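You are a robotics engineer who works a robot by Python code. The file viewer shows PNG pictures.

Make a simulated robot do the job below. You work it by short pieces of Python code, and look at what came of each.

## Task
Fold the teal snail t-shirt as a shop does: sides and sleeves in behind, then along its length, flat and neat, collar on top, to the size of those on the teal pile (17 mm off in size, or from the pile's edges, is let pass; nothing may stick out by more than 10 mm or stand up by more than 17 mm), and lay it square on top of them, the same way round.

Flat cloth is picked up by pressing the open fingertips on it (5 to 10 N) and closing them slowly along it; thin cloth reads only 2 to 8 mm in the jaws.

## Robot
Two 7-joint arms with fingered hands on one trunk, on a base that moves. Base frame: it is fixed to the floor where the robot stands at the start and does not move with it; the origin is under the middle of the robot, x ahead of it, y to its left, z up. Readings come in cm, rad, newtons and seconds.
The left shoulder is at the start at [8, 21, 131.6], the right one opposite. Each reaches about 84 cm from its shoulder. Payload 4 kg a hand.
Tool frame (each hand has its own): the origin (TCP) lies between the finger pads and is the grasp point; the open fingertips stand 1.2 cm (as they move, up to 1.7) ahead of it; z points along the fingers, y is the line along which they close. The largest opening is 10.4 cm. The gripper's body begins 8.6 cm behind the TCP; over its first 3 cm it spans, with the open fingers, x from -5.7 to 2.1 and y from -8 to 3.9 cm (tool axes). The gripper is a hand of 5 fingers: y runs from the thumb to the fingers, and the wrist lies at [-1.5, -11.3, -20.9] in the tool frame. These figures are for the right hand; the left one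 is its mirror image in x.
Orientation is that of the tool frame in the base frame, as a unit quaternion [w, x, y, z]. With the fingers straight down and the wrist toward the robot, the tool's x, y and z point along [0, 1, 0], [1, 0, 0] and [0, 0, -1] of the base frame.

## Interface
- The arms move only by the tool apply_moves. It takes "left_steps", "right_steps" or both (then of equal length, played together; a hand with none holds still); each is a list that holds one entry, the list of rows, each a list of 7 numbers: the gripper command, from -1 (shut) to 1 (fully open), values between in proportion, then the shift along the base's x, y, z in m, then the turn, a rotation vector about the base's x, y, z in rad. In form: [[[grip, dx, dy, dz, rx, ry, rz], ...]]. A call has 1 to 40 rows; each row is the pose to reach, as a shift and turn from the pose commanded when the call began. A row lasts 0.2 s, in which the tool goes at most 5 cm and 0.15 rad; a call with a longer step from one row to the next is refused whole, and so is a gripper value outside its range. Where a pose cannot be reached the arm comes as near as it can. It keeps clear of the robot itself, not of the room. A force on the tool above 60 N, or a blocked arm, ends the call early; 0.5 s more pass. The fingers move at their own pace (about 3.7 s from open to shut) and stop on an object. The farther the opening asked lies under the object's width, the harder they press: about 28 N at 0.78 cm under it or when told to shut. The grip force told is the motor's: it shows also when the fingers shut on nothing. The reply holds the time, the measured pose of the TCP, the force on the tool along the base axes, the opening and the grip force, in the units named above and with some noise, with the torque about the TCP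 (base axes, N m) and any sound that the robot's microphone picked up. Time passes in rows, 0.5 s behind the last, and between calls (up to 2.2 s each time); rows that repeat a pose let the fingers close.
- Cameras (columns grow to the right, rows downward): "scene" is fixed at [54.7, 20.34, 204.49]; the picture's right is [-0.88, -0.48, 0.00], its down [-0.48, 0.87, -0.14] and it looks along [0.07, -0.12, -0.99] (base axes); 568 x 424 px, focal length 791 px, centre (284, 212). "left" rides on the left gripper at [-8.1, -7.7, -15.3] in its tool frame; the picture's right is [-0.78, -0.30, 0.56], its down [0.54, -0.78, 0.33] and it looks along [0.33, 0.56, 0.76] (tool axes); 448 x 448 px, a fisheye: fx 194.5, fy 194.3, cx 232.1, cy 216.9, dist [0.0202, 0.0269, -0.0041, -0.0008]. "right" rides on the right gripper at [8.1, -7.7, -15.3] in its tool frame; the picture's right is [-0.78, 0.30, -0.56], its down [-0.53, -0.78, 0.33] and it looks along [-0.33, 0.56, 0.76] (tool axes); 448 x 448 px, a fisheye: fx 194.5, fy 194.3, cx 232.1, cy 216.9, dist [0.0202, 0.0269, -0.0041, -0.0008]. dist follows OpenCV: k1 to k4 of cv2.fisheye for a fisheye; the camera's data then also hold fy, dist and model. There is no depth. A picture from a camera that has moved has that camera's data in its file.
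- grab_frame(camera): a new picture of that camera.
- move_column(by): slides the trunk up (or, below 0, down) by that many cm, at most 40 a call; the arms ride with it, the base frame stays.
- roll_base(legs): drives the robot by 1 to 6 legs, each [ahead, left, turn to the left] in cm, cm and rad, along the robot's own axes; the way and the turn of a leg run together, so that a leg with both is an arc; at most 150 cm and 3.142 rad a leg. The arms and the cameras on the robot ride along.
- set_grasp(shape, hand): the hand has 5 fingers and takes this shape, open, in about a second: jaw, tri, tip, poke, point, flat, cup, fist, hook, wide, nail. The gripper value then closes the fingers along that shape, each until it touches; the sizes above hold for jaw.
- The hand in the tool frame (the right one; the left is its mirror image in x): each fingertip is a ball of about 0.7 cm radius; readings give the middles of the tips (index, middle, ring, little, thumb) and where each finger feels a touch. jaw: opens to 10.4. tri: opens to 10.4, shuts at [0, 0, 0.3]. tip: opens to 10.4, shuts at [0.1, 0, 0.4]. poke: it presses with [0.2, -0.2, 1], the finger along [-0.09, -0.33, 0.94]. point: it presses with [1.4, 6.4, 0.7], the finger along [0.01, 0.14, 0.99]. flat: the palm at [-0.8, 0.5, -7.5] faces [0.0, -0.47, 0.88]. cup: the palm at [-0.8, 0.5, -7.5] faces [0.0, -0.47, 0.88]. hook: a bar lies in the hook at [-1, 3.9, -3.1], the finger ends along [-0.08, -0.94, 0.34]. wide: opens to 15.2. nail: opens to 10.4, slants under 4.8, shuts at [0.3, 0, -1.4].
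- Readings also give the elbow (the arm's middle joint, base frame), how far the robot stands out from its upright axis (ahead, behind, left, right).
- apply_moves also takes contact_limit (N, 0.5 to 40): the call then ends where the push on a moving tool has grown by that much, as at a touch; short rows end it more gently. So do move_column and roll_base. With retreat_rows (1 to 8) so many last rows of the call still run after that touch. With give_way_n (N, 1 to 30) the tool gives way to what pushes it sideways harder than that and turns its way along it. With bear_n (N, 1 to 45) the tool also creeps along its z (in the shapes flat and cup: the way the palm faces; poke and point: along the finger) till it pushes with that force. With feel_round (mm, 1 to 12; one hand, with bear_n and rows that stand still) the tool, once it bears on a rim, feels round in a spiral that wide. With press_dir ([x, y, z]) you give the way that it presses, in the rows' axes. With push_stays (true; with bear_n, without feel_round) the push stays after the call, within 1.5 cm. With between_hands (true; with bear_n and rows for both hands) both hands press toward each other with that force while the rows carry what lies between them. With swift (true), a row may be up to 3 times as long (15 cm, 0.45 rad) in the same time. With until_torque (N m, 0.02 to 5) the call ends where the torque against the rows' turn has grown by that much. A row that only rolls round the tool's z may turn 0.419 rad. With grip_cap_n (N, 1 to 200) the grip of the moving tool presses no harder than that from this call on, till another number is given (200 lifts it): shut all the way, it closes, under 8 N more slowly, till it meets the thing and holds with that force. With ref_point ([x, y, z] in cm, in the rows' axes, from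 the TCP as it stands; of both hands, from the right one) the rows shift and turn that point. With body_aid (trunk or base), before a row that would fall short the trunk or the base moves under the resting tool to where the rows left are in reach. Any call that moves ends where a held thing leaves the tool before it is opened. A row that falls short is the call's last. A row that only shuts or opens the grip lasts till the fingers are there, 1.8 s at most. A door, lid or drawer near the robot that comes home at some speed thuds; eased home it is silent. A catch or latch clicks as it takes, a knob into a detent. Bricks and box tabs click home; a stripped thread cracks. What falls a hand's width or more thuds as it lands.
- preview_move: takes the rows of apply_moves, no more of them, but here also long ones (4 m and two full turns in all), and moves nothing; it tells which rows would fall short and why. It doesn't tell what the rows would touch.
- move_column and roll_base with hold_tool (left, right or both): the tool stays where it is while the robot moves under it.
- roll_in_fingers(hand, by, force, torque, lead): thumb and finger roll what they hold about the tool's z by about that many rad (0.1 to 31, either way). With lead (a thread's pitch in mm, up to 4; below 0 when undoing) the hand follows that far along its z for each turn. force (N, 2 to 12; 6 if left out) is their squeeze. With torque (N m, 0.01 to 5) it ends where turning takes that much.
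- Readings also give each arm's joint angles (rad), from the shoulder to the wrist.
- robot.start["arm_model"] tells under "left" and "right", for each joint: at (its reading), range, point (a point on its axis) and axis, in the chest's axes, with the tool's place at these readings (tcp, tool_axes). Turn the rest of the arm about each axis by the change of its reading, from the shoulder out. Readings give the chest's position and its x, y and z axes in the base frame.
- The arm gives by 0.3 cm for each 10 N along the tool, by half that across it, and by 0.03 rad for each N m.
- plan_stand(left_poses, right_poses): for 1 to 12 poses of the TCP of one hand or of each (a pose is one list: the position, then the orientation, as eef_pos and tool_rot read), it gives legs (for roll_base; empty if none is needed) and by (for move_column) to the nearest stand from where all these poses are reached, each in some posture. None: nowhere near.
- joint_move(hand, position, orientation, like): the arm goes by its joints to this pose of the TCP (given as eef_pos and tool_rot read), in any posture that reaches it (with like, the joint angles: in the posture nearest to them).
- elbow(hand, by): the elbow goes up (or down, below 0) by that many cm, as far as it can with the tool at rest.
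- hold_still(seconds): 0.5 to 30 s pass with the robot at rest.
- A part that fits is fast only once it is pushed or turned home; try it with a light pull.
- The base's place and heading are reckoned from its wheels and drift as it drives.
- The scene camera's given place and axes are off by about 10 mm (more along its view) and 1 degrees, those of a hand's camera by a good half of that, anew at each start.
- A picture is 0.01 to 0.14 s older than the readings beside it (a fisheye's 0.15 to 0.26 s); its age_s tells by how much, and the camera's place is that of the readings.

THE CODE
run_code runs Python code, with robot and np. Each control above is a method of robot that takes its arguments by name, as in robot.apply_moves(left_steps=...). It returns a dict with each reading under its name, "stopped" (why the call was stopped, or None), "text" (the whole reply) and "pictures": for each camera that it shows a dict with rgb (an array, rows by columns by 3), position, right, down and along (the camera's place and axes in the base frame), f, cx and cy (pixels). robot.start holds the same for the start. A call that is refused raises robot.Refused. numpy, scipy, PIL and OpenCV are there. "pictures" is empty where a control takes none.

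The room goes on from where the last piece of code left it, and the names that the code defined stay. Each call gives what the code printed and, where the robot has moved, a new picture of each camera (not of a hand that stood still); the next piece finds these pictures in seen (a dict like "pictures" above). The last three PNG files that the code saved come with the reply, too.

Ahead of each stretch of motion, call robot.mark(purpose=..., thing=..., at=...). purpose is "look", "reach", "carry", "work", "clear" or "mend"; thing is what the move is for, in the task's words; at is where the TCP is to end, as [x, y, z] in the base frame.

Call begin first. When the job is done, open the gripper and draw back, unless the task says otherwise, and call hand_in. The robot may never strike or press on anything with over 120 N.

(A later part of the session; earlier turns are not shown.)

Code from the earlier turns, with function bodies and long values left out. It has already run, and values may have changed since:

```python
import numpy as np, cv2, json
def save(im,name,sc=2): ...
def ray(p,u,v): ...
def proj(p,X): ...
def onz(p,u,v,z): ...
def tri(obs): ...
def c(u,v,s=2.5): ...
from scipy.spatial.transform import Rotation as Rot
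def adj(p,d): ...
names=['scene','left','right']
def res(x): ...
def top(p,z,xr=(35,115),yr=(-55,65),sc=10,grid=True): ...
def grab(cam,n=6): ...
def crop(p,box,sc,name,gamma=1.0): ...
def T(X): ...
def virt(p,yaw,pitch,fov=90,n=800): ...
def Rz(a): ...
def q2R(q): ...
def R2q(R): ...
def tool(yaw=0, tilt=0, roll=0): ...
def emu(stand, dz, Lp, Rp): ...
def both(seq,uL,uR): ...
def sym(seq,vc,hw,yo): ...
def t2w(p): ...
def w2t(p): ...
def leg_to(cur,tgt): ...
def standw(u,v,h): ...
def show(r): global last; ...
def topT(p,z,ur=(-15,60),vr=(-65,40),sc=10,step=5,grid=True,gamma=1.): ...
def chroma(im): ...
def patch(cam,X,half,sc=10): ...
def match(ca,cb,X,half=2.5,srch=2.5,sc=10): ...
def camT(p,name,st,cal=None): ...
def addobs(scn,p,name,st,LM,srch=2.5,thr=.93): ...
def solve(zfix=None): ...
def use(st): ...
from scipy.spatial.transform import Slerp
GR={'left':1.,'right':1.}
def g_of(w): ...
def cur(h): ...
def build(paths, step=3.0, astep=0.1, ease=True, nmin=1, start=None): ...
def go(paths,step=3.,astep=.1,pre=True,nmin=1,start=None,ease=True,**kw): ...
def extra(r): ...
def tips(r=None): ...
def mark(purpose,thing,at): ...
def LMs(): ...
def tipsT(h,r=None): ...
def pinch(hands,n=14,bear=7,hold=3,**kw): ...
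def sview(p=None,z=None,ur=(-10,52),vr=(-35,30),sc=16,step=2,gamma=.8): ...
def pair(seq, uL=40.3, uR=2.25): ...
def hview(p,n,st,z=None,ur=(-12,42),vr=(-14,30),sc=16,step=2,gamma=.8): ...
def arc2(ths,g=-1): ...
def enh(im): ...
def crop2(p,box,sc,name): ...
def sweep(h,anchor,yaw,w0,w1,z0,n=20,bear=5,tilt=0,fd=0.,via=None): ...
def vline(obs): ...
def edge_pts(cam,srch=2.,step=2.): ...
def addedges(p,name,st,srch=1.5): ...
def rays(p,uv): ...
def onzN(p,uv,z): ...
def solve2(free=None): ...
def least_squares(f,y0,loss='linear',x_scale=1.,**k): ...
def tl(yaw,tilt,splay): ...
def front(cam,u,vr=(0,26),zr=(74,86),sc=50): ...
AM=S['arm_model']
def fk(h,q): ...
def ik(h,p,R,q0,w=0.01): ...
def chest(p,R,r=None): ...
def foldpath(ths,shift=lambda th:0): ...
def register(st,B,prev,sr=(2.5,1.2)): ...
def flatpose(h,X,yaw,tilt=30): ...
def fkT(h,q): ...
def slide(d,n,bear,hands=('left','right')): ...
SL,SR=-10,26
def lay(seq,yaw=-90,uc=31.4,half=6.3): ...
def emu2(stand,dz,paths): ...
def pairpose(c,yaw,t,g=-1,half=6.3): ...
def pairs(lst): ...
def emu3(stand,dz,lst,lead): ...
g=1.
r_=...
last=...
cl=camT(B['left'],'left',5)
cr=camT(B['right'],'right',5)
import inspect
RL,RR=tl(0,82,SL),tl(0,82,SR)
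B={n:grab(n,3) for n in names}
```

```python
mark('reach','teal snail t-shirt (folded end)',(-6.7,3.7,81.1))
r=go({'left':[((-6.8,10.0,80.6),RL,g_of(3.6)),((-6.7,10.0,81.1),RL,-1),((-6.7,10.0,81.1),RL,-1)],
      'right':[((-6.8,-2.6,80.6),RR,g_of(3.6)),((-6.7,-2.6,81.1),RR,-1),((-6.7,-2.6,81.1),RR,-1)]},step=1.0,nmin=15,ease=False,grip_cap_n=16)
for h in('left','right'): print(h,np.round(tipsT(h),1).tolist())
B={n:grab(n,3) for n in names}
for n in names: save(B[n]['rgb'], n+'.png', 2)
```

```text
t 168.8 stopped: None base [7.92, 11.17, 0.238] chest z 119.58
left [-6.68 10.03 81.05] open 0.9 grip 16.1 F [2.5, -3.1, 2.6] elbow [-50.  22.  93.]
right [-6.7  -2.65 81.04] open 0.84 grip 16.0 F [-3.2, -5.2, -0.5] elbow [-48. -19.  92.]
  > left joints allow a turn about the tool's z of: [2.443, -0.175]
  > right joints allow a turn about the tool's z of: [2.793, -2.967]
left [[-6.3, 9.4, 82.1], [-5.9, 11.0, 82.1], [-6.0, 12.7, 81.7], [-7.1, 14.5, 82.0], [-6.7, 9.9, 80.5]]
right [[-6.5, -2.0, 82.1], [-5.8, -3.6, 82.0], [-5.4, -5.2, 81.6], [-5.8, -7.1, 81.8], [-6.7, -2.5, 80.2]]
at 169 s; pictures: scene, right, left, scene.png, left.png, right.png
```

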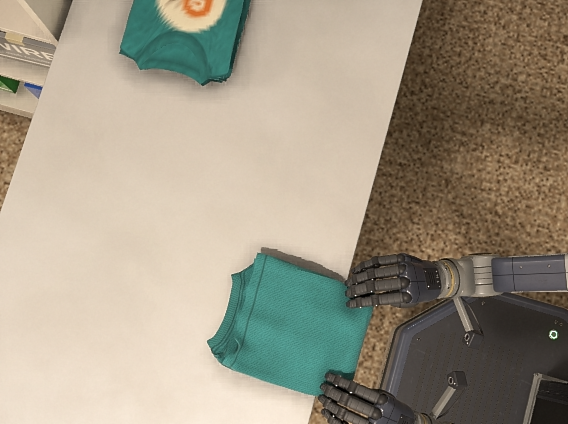

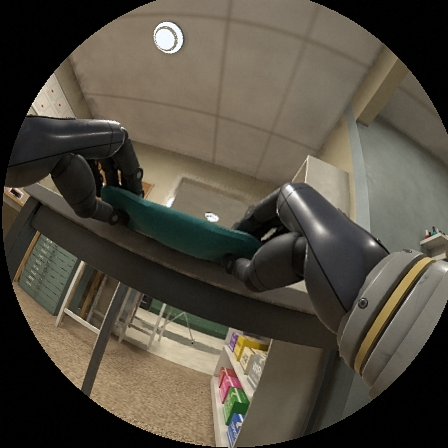

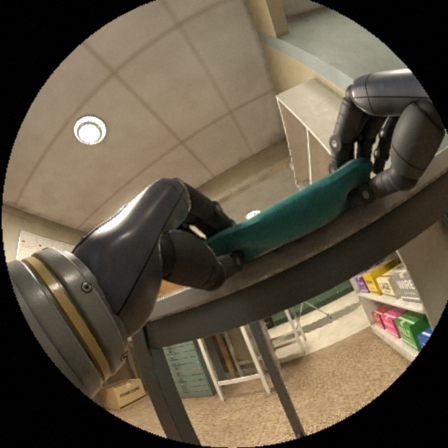

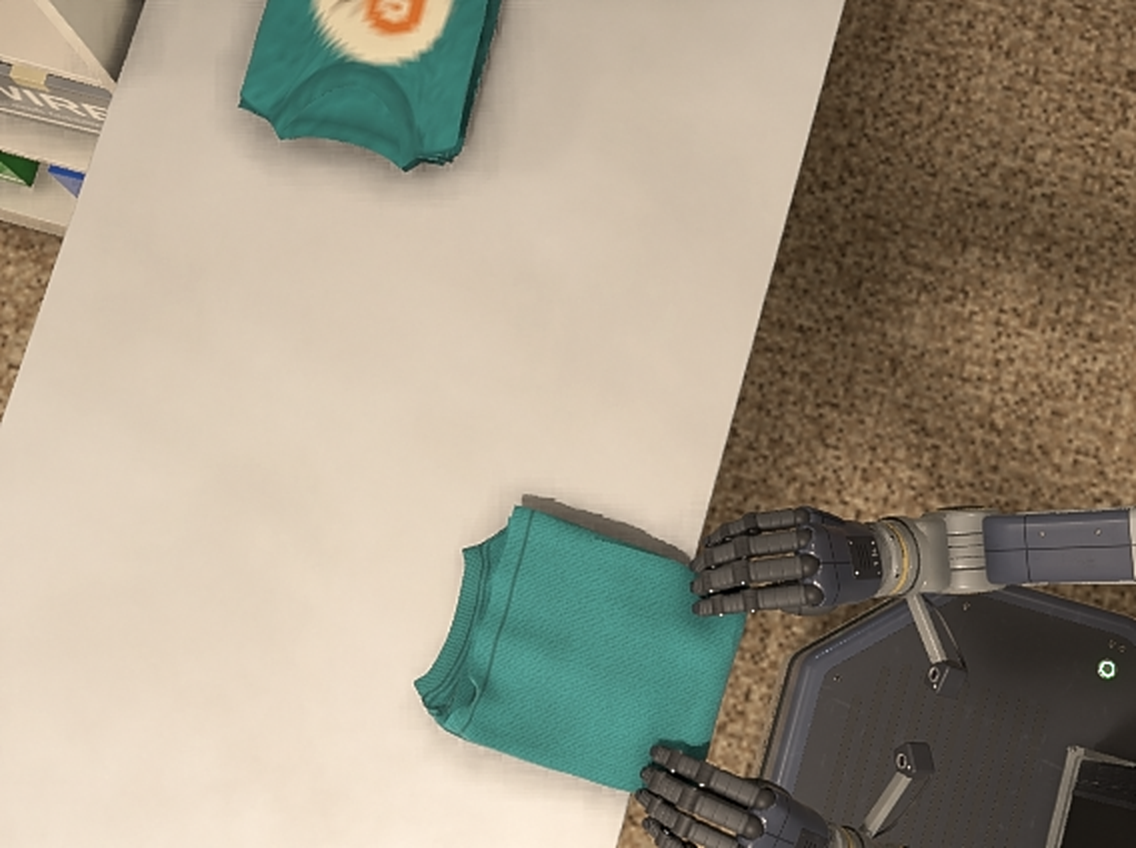

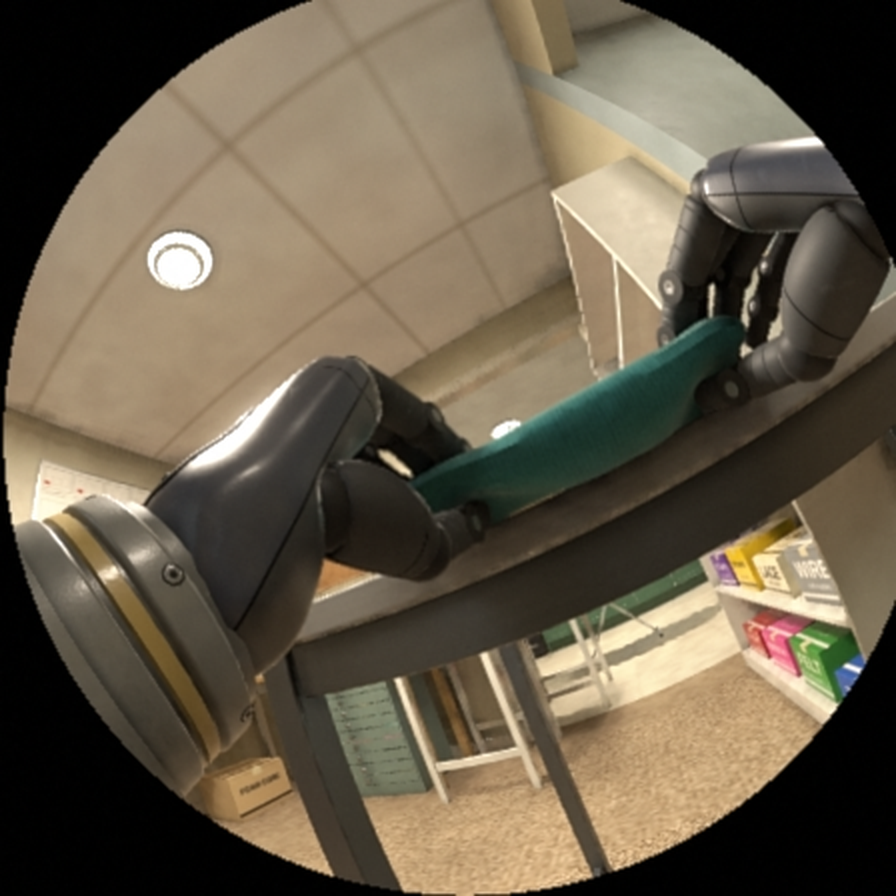

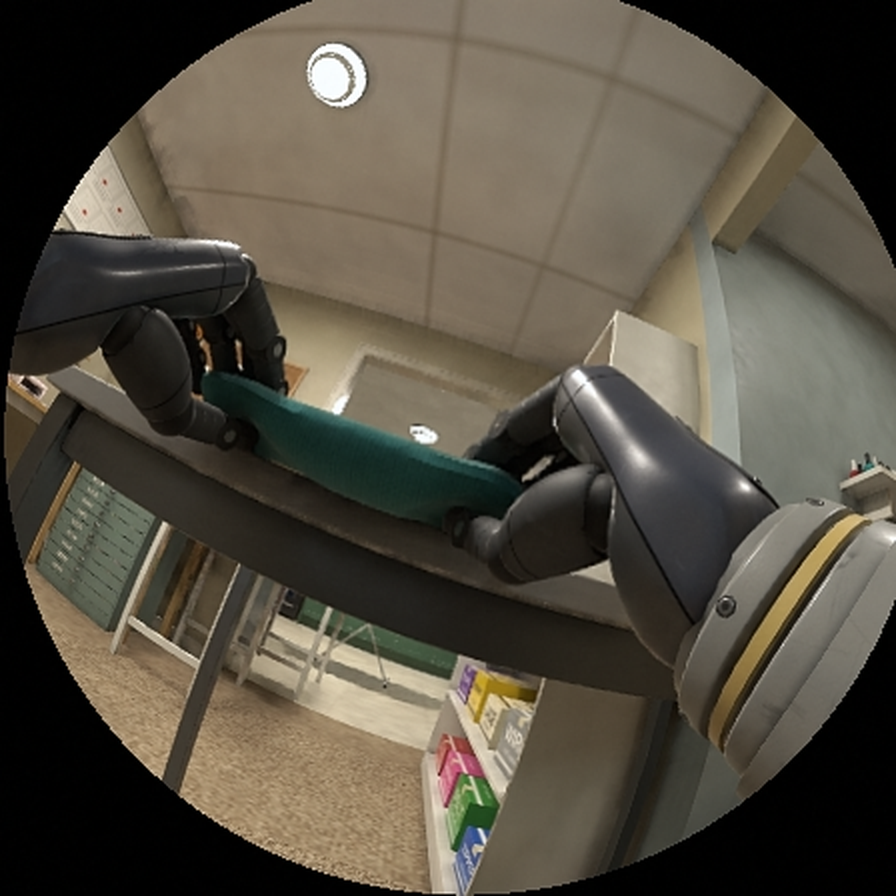

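```python
mark('carry','teal snail t-shirt',(6,4.5,104))
L=[((-6.2,3.7,84.5),0,74),((-4,3.7,90),0,58),((0.8,3.7,96.6),0,34),((5,3.7,101.5),0,10),((6,4.2,103.8),-18,0),((6,5.5,104),-45,0)]
r=go(pairs(L),step=1.8,astep=.085)
B={n:grab(n,3) for n in names}
for n in names: save(B[n]['rgb'], n+'.png', 2)
```

```text
NOT RUN: left hand would fall short: row 19, 20, 21, 22, 23, 24, 25, 26, 27, 28, 29 (row 19: joint 5, 7 at its end (1 is at the shoulder); short by 1.0 cm and 0.087 rad; another posture of the arm reaches the last pose; with body_aid the robot looks for a place from which the rows are in reach)
left fingertips at the last pose, as now bent (base frame): [[63.1, 26.2, 103.8], [64.0, 27.6, 103.5], [64.4, 29.3, 103.6], [65.5, 30.7, 104.5], [61.9, 27.6, 104.0]]
right fingertips at the last pose, as now bent (base frame): [[57.2, 16.6, 103.9], [56.4, 15.3, 103.3], [55.2, 14.3, 102.8], [54.2, 12.5, 103.2], [55.3, 17.3, 103.9]]
at 169 s; pictures: scene, scene.png, left.png, right.png
```

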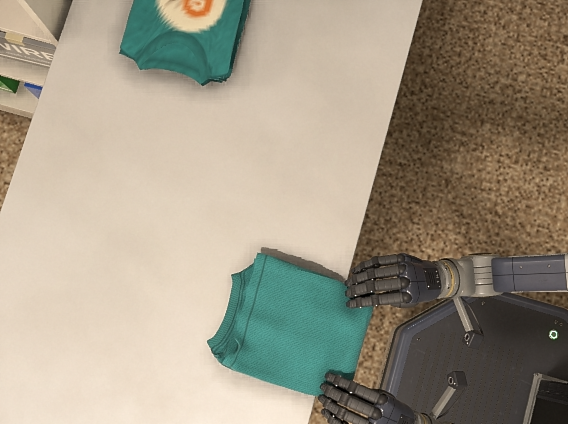

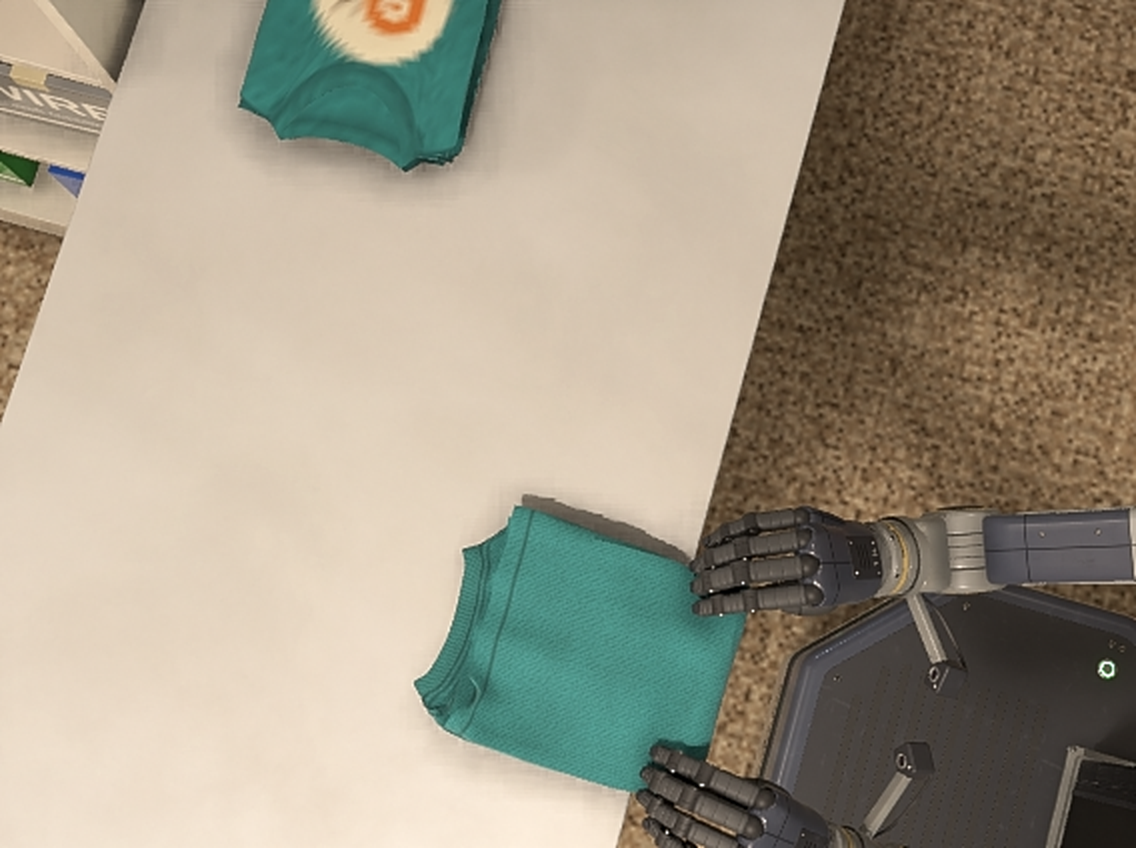

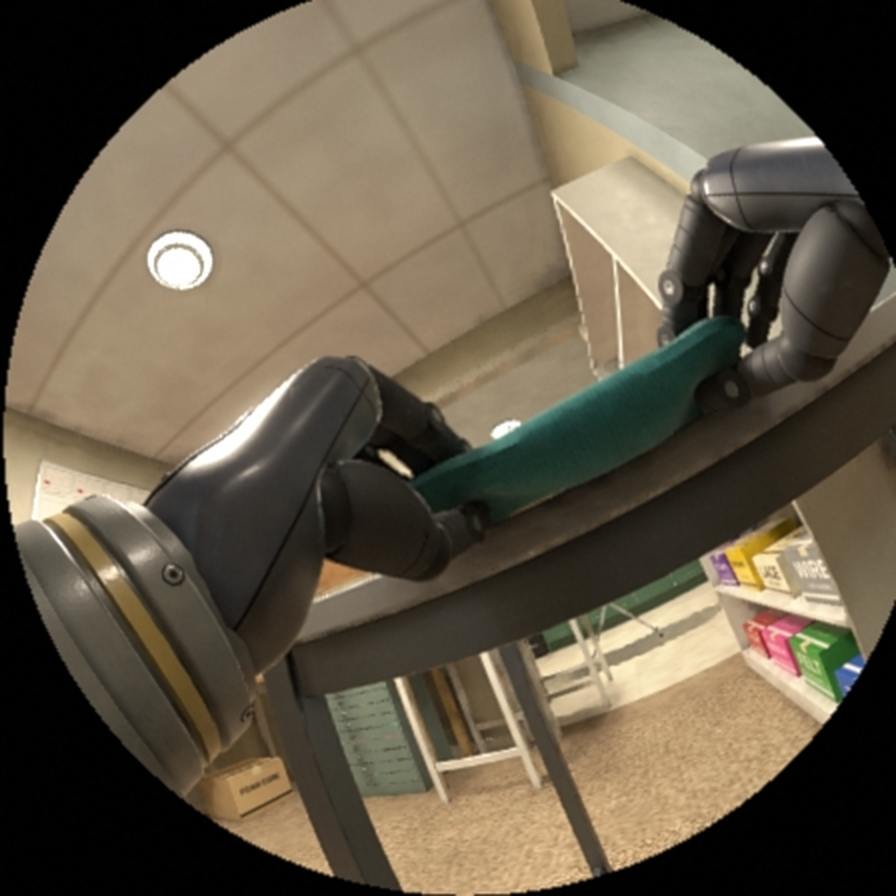

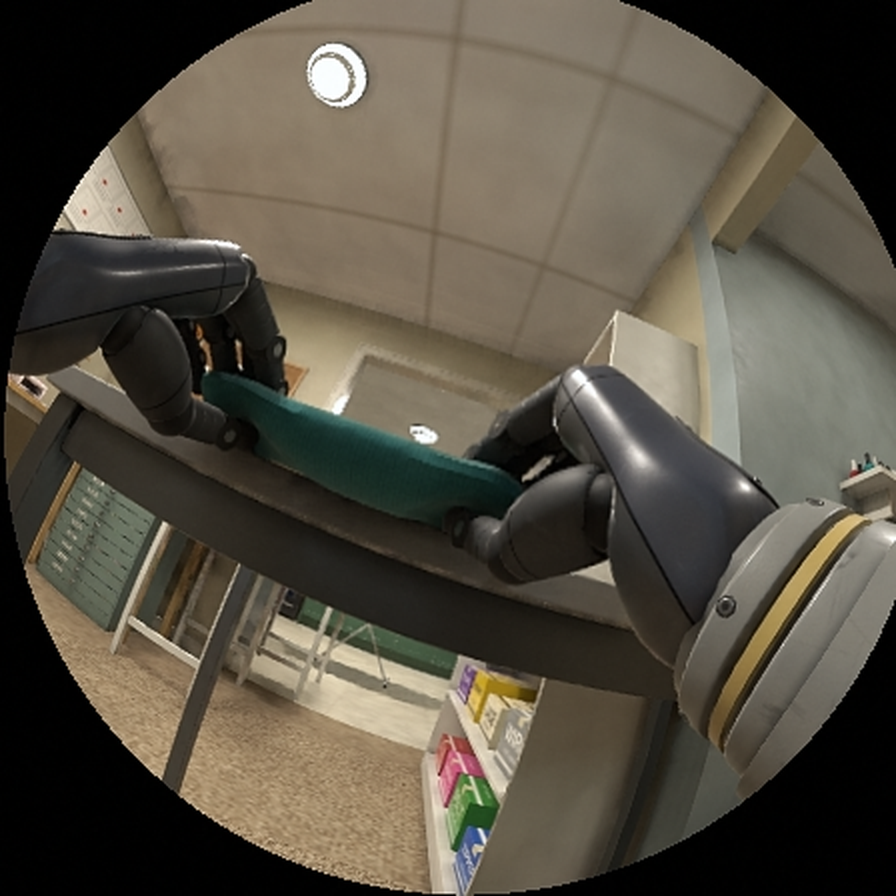

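```python
print([k for k in last.keys()])
for h in('left','right'): print(h,last[h+'_joints'] if h+'_joints' in last else None)
print([ (j['range']) for j in robot.start['arm_model']['left']['joints']] if 'joints' in robot.start['arm_model']['left'] else robot.start['arm_model']['left'])
def pv(L,step=1.8,astep=.085,ease=True):
    rows=build(pairs(L),step,astep,ease);n=len(rows['left_steps'][0])
    if n>40: return n,'too long'
    return n,robot.preview_move(**rows)['text'].split('left fingertips')[0][:300]
print(pv([((-4,3.7,90),0,60),((3,3.7,100),0,25),((10,3.7,104),0,0)]))
print(pv([((-4,3.7,90),0,60),((3,3.7,100),0,25),((10,3.7,104),0,0),((6,6,104),-45,0)]))
print(pv([((-4,3.7,90),0,60),((3,3.7,100),0,25),((10,3.7,104),0,0),((6,6,104),-45,0)],4,.12,False))
print(pv([((-4,3.7,90),0,60),((3,3.7,100),0,35),((8,3.7,104),-10,22),((6,6,104),-45,10)]))
```

```text
['stopped', 'text', 'time_s', 'left_eef_pos', 'left_tool_rot', 'left_wrist_force', 'left_mean force', 'left_ft_torque', 'left_opening', 'left_finger_force', 'left_shape', 'left_fingertips', 'left_joint angles', 'left_elbow', 'right_eef_pos', 'right_tool_rot', 'right_wrist_force', 'right_mean force', 'right_ft_torque', 'right_opening', 'right_finger_force', 'right_shape', 'right_fingertips', 'right_joint angles', 'right_elbow', "left joints allow a turn about the tool's z of", "right joints allow a turn about the tool's z of", 'trunk travel left (down, up)', 'robot x, y, heading', 'stands out', 'chest position', 'chest axes', 'pictures']
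left None
right None
{'at': [1.40359, 0.73653, -1.26711, 2.32076, 0.67457, -1.70623, 0.42377], 'range': [[-1.8675, 1.8675], [-1.15192, 2.16421], [-2.56563, 2.56563], [0.03491, 2.56563], [-2.86234, 2.86234], [-2.00713, 2.00713], [-3.00197, 3.00197]], 'point': [[7.74, 20.85, 7.05], [7.75, 20.85, 0.05], [8.77, 26.82, -6.61], [9.19, 40.63, -22.55], [13.82, 35.66, -15.48], [26.84, 27.32, -2.17], [31.06, 27.32, -7.74]], 'axis': [[-0.0019, -0.0011, 1.0], [0.9861, -0.1664, 0.0017], [-0.1132, -0.6632, 0.7398], [0.1785, -0.7461, -0.6415], [-0.638, 0.4086, -0.6527], [-0.3284, -0.9111, -0.2492], [-0.604, -0.0003, 0.797]], 'slides': [False, False, False, False, False, False, False], 'tcp': [38.24, 25.83, -23.06], 'tool_axes': [[0.0008, 1.0, 0.001], [1.0, -0.0008, 0.0027], [0.0027, 0.001, -1.0]]}
(21, 'every row is in reach\n')
(31, 'left hand would fall short: row 21, 22, 23, 24, 25, 26, 27, 28, 29, 30, 31 (row 21: joint 5, 7 at its end (1 is at the shoulder); short by 0.2 cm and 0.07 rad; another posture of the arm reaches the last pose; with body_aid the robot looks for a place from which the rows are in reach)\n')
(19, 'left hand would fall short: row 13, 14, 15, 16, 17, 18, 19 (row 13: joint 5, 7 at its end (1 is at the shoulder); short by 0.3 cm and 0.052 rad; another posture of the arm reaches the last pose; with body_aid the robot looks for a place from which the rows are in reach)\n')
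(28, 'left hand would fall short: row 16, 17, 18, 19, 20, 21, 22, 23, 24, 25, 26, 27, 28 (row 16: joint 5, 7 at its end (1 is at the shoulder); short by 0.6 cm and 0.017 rad; another posture of the arm reaches the last pose; with body_aid the robot looks for a place from which the rows are in reach)\n')
at 169 s; pictures: scene
```

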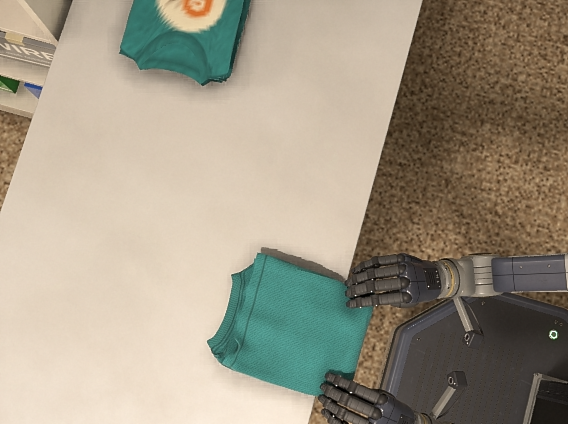

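```python
np.set_printoptions(suppress=True,linewidth=160)
for h in('left','right'): print(h,last[h+'_joint angles'], AM[h]['at'])
print(last['trunk travel left (down, up)'],last['stands out'])
def track(h,L,q=None,n=6):
    q=np.array(last[h+'_joint angles']) if q is None else q
    k=0 if h=='left' else 1
    p0,R0=cur(h);out=[]
    for a in L:
        p1,R1,_=pairpose(*a)[k];S=Slerp([0,1],Rot.from_matrix([R0,R1]))
        for s in np.arange(1,n+1)/n:
            q,e=ik(h,*chest(p0+(p1-p0)*s,S(s).as_matrix()),q,.3)
        print(h,a,np.round(q,2),round(e,2),'elbow',np.round(fkT(h,q)[2],0));p0,R0=p1,R1
    return q
L=[((-6.2,3.7,84.5),0,74),((-4,3.7,90),0,58),((0.8,3.7,96.6),0,34),((5,3.7,101.5),0,10),((6,4.2,103.8),-18,0),((6,5.5,104),-45,0)]
track('left',L);track('right',L)
```

```text
left [0.588, -0.403, -0.689, 1.063, -0.211, 1.314, -0.096] [1.40359, 0.73653, -1.26711, 2.32076, 0.67457, -1.70623, 0.42377]
right [-0.459, -0.318, 0.169, 1.114, -0.079, 1.302, 0.194] [-1.03219, 0.75241, 0.88157, 1.971, -0.61942, -1.701, -0.22934]
[-57.1, 26.9] [42.0, 27.0, 30.0, 32.0]
left ((-6.2, 3.7, 84.5), 0, 74) [ 0.5  -0.55 -0.59  1.4  -0.26  0.99 -0.04] 0.0 elbow [-54.  20.  95.]
left ((-4, 3.7, 90), 0, 58) [ 0.49 -0.67 -0.67  1.85 -0.3   0.35 -0.01] 0.0 elbow [-56.  20.  97.]
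left ((0.8, 3.7, 96.6), 0, 34) [ 1.12 -0.57 -1.39  2.13 -0.38 -0.72 -0.07] 0.01 elbow [-47.  14.  94.]
left ((5, 3.7, 101.5), 0, 10) [ 1.87 -1.09 -1.95  1.91 -0.72 -1.35 -0.34] 0.0 elbow [-33.   2. 105.]
left ((6, 4.2, 103.8), -18, 0) [ 1.87 -1.15 -1.93  1.88 -0.71 -1.37 -0.58] 6.14 elbow [-32.   1. 107.]
left ((6, 5.5, 104), -45, 0) [ 1.87 -1.15 -1.89  1.87 -0.56 -1.4  -0.99] 10.96 elbow [-32.   1. 107.]
right ((-6.2, 3.7, 84.5), 0, 74) [-0.45 -0.45  0.14  1.43 -0.05  0.98  0.24] 0.0 elbow [-52. -21.  93.]
right ((-4, 3.7, 90), 0, 58) [-0.52 -0.54  0.21  1.87 -0.03  0.36  0.37] 0.0 elbow [-54. -22.  95.]
right ((0.8, 3.7, 96.6), 0, 34) [-1.   -0.23  0.83  2.17  0.34 -0.71  0.24] 0.01 elbow [-44. -20.  91.]
right ((5, 3.7, 101.5), 0, 10) [-0.66  0.64  0.76  1.99  0.07 -1.68 -0.02] 0.0 elbow [-26.  -3.  95.]
right ((6, 4.2, 103.8), -18, 0) [-0.75  0.77  0.65  1.99 -0.34 -1.82  0.3 ] 0.0 elbow [-25.   0.  97.]
right ((6, 5.5, 104), -45, 0) [-0.99  0.73  0.5   1.99 -0.85 -1.82  0.86] 0.0 elbow [-29.   2.  96.]
at 169 s; pictures: none, as the robot has not moved
```

```python
import re
def ok(L,step=1.8,astep=.085,ease=True):
    n,t=pv(L,step,astep,ease)
    if 'every row' in t: return 'ok'
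    return '/'.join(m[0][0]+m[1] for m in re.findall(r'(left|right) hand would fall short: row (\d+)',t)) or t[:20]
for dv in(-4,-2,0,2,4):
    row=[]
    for yw in(-12,-8,-4,0,4,8,12):
        L=[((-6.2,3.7+dv*.3,84.5),yw*.3,74),((-4,3.7+dv*.8,90),yw*.9,58),((0.8,3.7+dv,96.6),yw,34),((5,3.7+dv,101.5),yw-3,10),((6,4.2,103.8),-18,0),((6,5.5,104),-45,0)]
        row.append(ok(L,2.2,.1))
    print(dv,row)
```

```text
-4 ['ok', 'l16', 'l16', 'l16', 'l17', 'l18', 'l19']
-2 ['ok', 'ok', 'l14', 'l16', 'l17', 'l18', 'l18']
0 ['ok', 'ok', 'ok', 'l15', 'l16', 'l17', 'l18']
2 ['ok', 'ok', 'ok', 'l13', 'l16', 'l17', 'l18']
4 ['ok', 'ok', 'ok', 'ok', 'l15', 'l17', 'l18']
at 169 s; pictures: scene
```

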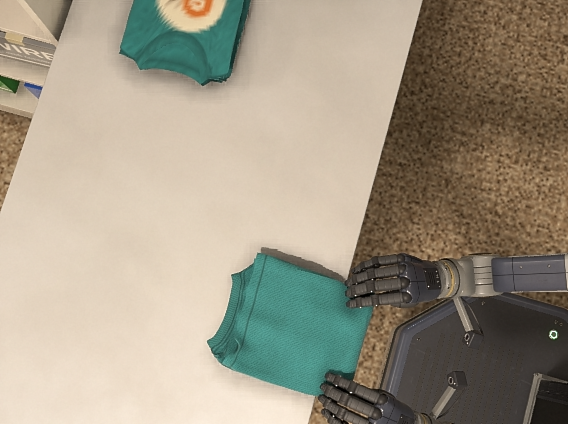

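```python
def lift(dv,yw): return [((-6.2,3.7+dv*.3,84.5),yw*.3,74),((-4,3.7+dv*.8,90),yw*.9,58),((0.8,3.7+dv,96.6),yw,34),((5,3.7+dv,101.5),yw-3,10),((6,5.7,103.8),-22,0),((6,6,104),-45,0)]
lay=[((31.4,-23,100.5),-86,-15),((31.4,-28.5,98),-89,-22),((31.4,-40,91),-89,-32),((31.4,-47.3,86.5),-89,-38),((31.4,-51,87),-89,-33)]
for dv,yw in((0,-4),(0,-8),(2,-6),(2,-8),(2,-12),(4,-8),(4,-12)):
    print(dv,yw,emu3((-20,-22,-45),0,lay,lift(dv,yw)))
```

```text
0 -4 (35, 'left hand would fall short: row 25 (row 25: the arm would meet the other arm; short by 1.2 cm and 0.0 rad; another posture of the arm reaches the last pose; with body_aid the robot looks for a place from which the rows are in reach)\n')
0 -8 (35, 'every row is in reach\n')
2 -6 (35, 'every row is in reach\n')
2 -8 (35, 'every row is in reach\n')
2 -12 (35, 'left hand would fall short: row 24 (row 24: the arm would meet the other arm; short by 1.8 cm and 0.017 rad; another posture of the arm reaches the last pose; with body_aid the robot looks for a place from which the rows are in reach)\n')
4 -8 (35, 'every row is in reach\n')
4 -12 (35, 'left hand would fall short: row 24 (row 24: the arm would meet the other arm; short by 1.8 cm and 0.017 rad; another posture of the arm reaches the last pose; with body_aid the robot looks for a place from which the rows are in reach)\n')
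at 169 s; pictures: scene
```

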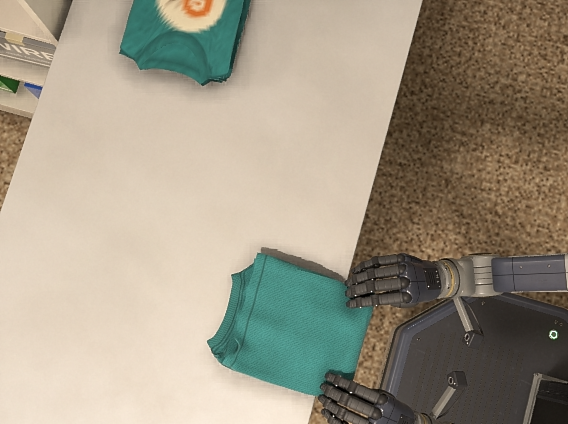

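```python
mark('carry','teal snail t-shirt',(5.6,5.7,102.8))
L=lift(2,-8)[:4]+[((5.6,5.7,102.8),-15,5)]
r=go(pairs(L),step=1.8,astep=.085)
for h in('left','right'): print(h,last[h+'_joint angles'])
B={n:grab(n,3) for n in names}
for n in names: save(B[n]['rgb'], n+'.png', 2)
```

```text
t 174.5 stopped: None base [7.92, 11.17, 0.238] chest z 119.58
left [  7.19  11.78 102.83] open 0.33 grip 15.3 F [1.9, -1.7, -0.1] elbow [-19.  25.  97.]
right [  3.96  -0.35 102.94] open 0.24 grip 16.3 F [-1.0, -2.3, 0.3] elbow [-22. -20.  95.]
  > left joints allow a turn about the tool's z of: [2.618, -2.967]
  > right joints allow a turn about the tool's z of: [0.349, -4.014]
left [-0.159, 0.764, -0.077, 1.77, 0.222, -1.791, 0.157]
right [0.288, 0.677, -0.653, 2.051, 0.241, -1.737, 0.979]
at 175 s; pictures: scene, right, left, scene.png, left.png, right.png
```

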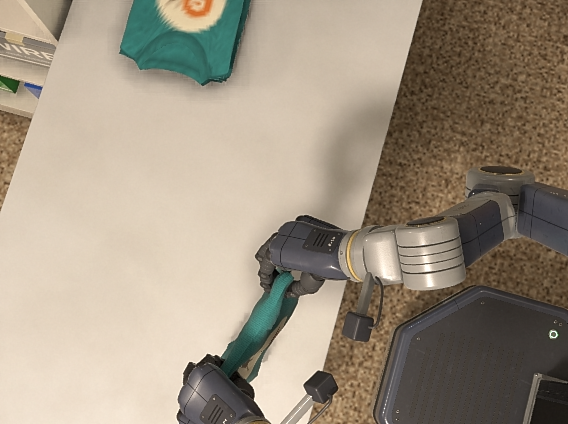

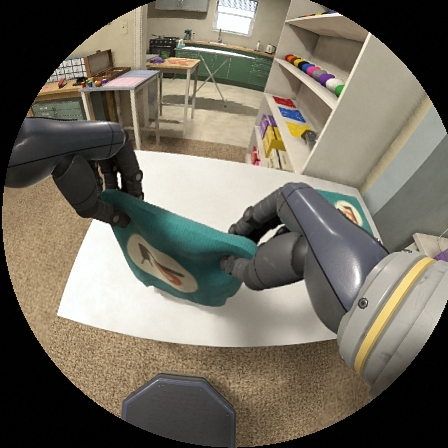

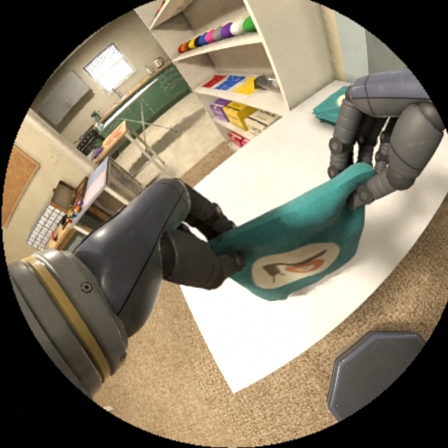

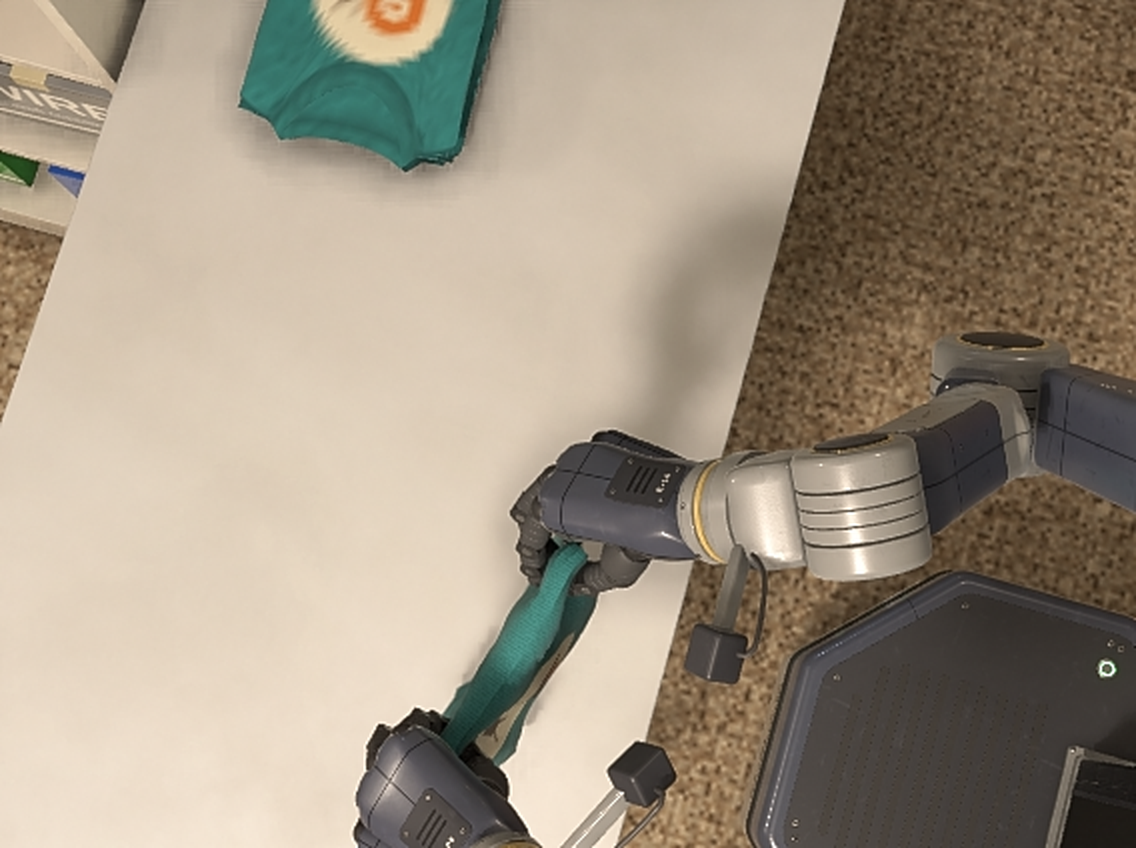

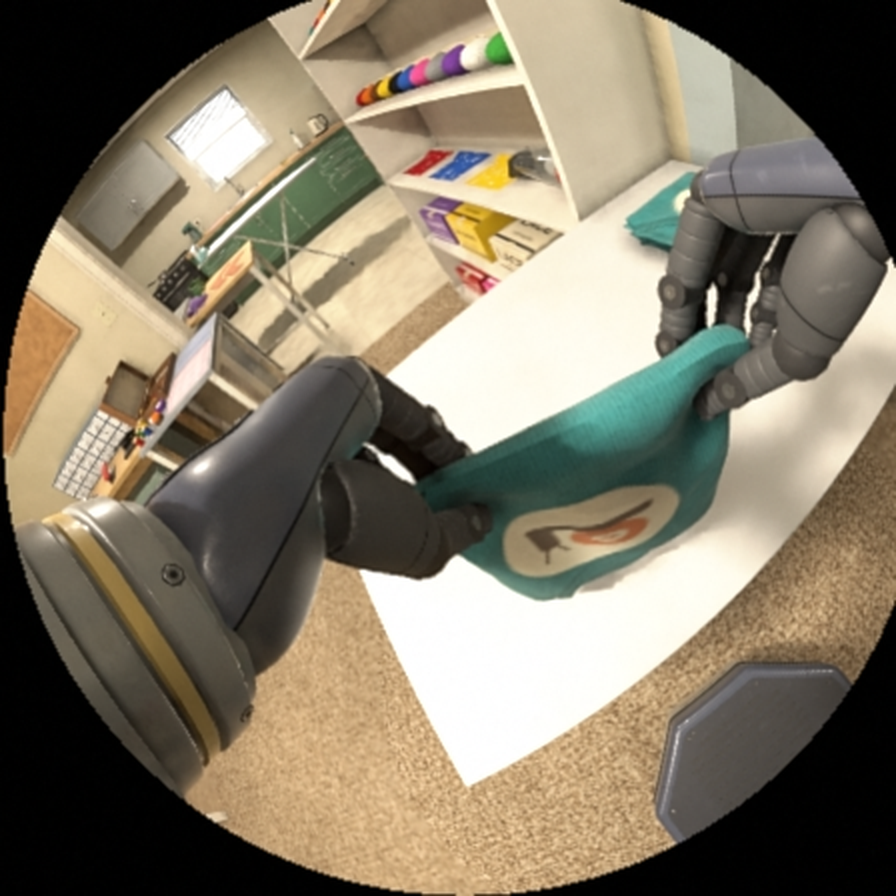

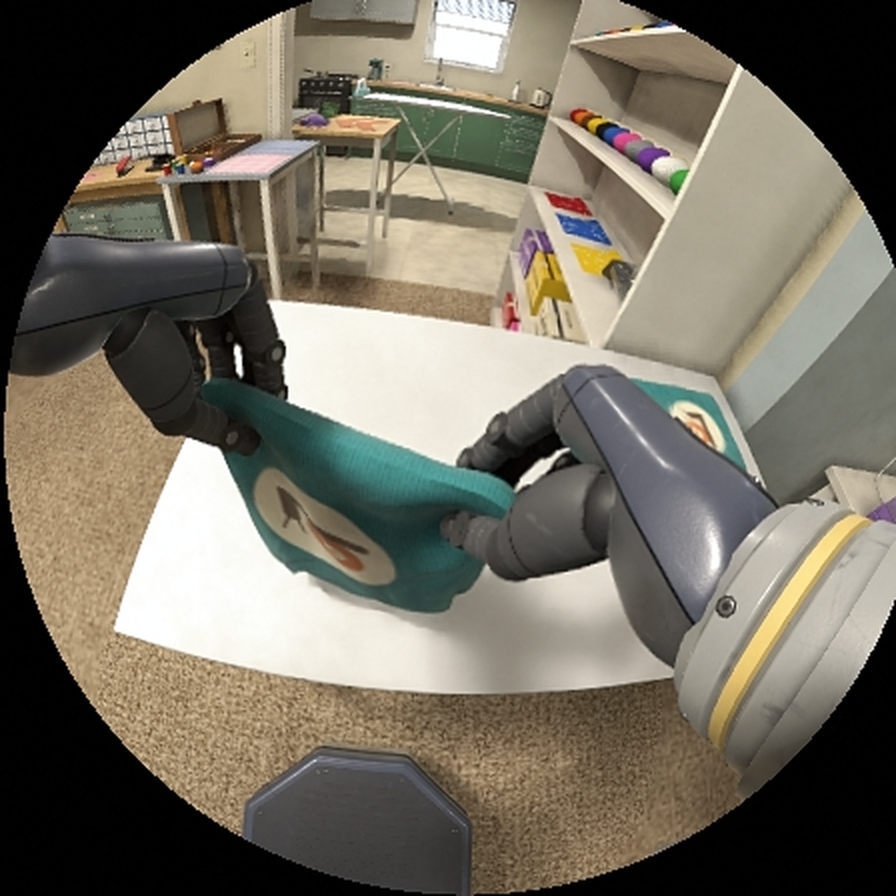

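```python
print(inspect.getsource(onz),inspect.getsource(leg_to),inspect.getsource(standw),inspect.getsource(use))
cs=camT(B['scene'],'scene',0)
for z in(20,28,35):
    print(z,[np.round(onz(cs,u/2,v/2,z),1).tolist() for u,v in((1075,750),(1136,765),(1052,848),(955,572),(790,660),(750,835))])
print(last['stands out'])
print(pv([((6,6,104),-45,0)]))
print(emu3((-27,-33,0),0,[((6,6,104),-45,0)],[((6,6,104),-45,0)]))
for st in((-20,-22,-45),(-21,-23,-45),(-22,-24,-42)):
    print(st,emu3(st,0,lay,[((6,6,104),-45,0)]))
```

```text
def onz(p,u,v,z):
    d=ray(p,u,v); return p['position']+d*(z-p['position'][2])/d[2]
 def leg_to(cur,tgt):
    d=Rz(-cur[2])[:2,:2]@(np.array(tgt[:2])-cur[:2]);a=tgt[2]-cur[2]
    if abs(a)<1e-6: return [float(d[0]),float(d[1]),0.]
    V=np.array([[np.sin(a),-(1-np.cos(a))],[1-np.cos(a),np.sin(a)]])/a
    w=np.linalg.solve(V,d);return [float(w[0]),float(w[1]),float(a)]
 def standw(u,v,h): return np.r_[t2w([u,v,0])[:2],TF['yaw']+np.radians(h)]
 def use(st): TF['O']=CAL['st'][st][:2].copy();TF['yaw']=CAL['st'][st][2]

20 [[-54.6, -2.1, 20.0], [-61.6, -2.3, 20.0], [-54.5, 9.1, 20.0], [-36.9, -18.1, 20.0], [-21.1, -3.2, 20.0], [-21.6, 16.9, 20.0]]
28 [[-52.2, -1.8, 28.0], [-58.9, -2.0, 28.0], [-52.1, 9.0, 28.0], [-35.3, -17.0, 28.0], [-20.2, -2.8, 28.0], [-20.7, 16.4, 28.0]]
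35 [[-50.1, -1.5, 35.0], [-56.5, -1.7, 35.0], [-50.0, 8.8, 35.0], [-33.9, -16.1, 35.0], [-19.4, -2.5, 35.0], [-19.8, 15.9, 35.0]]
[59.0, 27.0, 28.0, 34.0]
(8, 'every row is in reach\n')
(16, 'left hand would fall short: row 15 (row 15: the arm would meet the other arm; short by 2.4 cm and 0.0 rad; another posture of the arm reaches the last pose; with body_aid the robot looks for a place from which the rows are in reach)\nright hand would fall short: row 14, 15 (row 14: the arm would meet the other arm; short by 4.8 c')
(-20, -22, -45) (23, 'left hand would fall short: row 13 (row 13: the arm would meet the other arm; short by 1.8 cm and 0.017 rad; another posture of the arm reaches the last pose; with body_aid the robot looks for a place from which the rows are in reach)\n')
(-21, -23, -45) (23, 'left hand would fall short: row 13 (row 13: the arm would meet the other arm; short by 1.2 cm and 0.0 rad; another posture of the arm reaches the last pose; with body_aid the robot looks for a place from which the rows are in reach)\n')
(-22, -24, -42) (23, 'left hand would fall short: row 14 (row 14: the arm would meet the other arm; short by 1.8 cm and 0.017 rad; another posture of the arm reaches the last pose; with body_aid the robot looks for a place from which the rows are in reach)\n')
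at 177 s; pictures: scene
```

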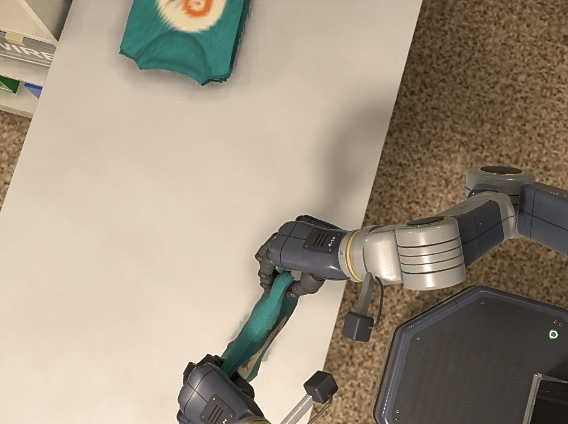

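```python
def short(t):
    if 'every row' in t: return 'ok'
    return '/'.join(m[0][0]+m[1]+':'+m[2][:22] for m in re.findall(r'(left|right) hand would fall short: row (\d+)[^(]*\(row \d+: ([^;]*)',t)) or t[:20]
def layp(v0,y0=-86): return [((31.4,v0,102),y0,-8),((31.4,-29.5,98),-89,-22),((31.4,-40,91),-89,-32),((31.4,-47.3,86.5),-89,-38),((31.4,-51,87),-89,-33)]
lead=[((6,6,104),-40,0)]
for st in((-20,-22,-45),(-20,-19,-45),(-20,-16,-45),(-18,-16,-52),(-22,-22,-38),(-24,-20,-45),(-16,-20,-45)):
    print(st,[ (v0,)+(lambda a:(a[0],short(a[1])))(emu3(st,0,layp(v0),lead)) for v0 in(-21,-24,-26)])
```

```text
(-20, -22, -45) [(-21, 23, 'ok'), (-24, 22, 'ok'), (-26, 22, 'ok')]
(-20, -19, -45) [(-21, 23, 'ok'), (-24, 22, 'ok'), (-26, 21, 'ok')]
(-20, -16, -45) [(-21, 22, 'l21:joint 4 at its end (1 '), (-24, 21, 'l20:joint 4 at its end (1 '), (-26, 20, 'l19:joint 4 at its end (1 ')]
(-18, -16, -52) [(-21, 23, 'ok'), (-24, 22, 'ok'), (-26, 22, 'ok')]
(-22, -22, -38) [(-21, 22, 'l21:joint 4 at its end (1 '), (-24, 21, 'l20:joint 4 at its end (1 '), (-26, 21, 'l20:joint 4 at its end (1 ')]
(-24, -20, -45) [(-21, 23, 'l22:joint 4 at its end (1 '), (-24, 22, 'l21:joint 4 at its end (1 '), (-26, 22, 'l21:joint 4 at its end (1 ')]
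(-16, -20, -45) [(-21, 22, 'r11:the arm would meet the'), (-24, 21, 'ok'), (-26, 21, 'l12:the arm would meet the')]
at 177 s; pictures: scene
```

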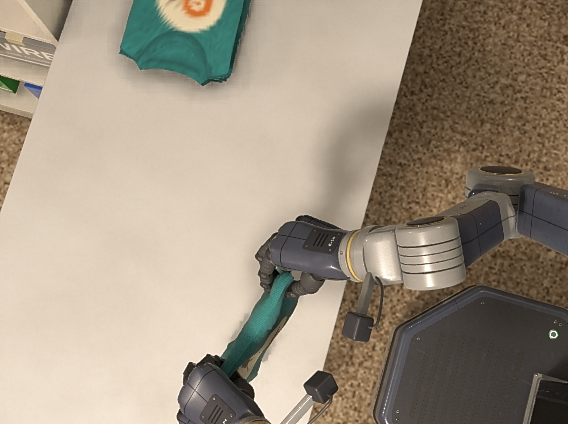

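```python
lead=[((6,6,104),-36,0)]
print(emu3((-31.5,-27,0),0,[((6,6,104),-36,0)],lead))
FS=(-18.5,-19,-49)
for v0 in(-22,-25): print(short(emu3(FS,0,layp(v0),lead)[1]))
mark('carry','teal snail t-shirt',(6,6,104))
r=go(pairs(lead),step=1.8,astep=.08)
mark('carry','teal snail t-shirt',(6,6,104))
leg=leg_to(np.array(last['robot x, y, heading']),standw(-31.5,-27,0));print(leg)
r=robot.roll_base(legs=[leg],hold_tool='both');show(r);extra(r)
for h in('left','right'): print(h,last[h+'_joint angles'])
print(last['stands out'])
B={n:grab(n,3) for n in names}
for n in names: save(B[n]['rgb'], n+'.png', 2)
```

```text
(13, 'every row is in reach\n')
ok
ok
t 179.0 stopped: None base [7.92, 11.17, 0.238] chest z 119.66
left [  9.72  11.12 104.08] open 0.33 grip 16.3 F [0.8, -0.8, -2.0] elbow [-15.  25. 101.]
right [  2.28   0.9  103.91] open 0.24 grip 16.2 F [-1.2, -1.2, 1.8] elbow [-16. -23. 102.]
  > left joints allow a turn about the tool's z of: [1.571, -1.92]
  > right joints allow a turn about the tool's z of: [0.0, -4.712]
[14.88341774244943, -33.918241808701865, -0.003859396658747849]
t 186.9 stopped: None base [29.56, -17.59, 0.219] chest z 119.57
left [  9.48  12.19 104.  ] open 0.33 grip 16.0 F [2.1, -2.6, -2.1] elbow [-15.  17. 101.]
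right [  2.03   2.04 103.95] open 0.24 grip 16.3 F [-1.5, -2.2, 0.9] elbow [ -1. -27. 119.]
left [1.183, 0.977, -0.52, 1.6, 1.349, -2.014, -0.497]
right [-0.789, 1.552, -1.443, 1.154, 0.754, -1.96, 2.515]
[47.0, 27.0, 54.0, 30.0]
at 188 s; pictures: scene, right, left, scene.png, left.png, right.png
```

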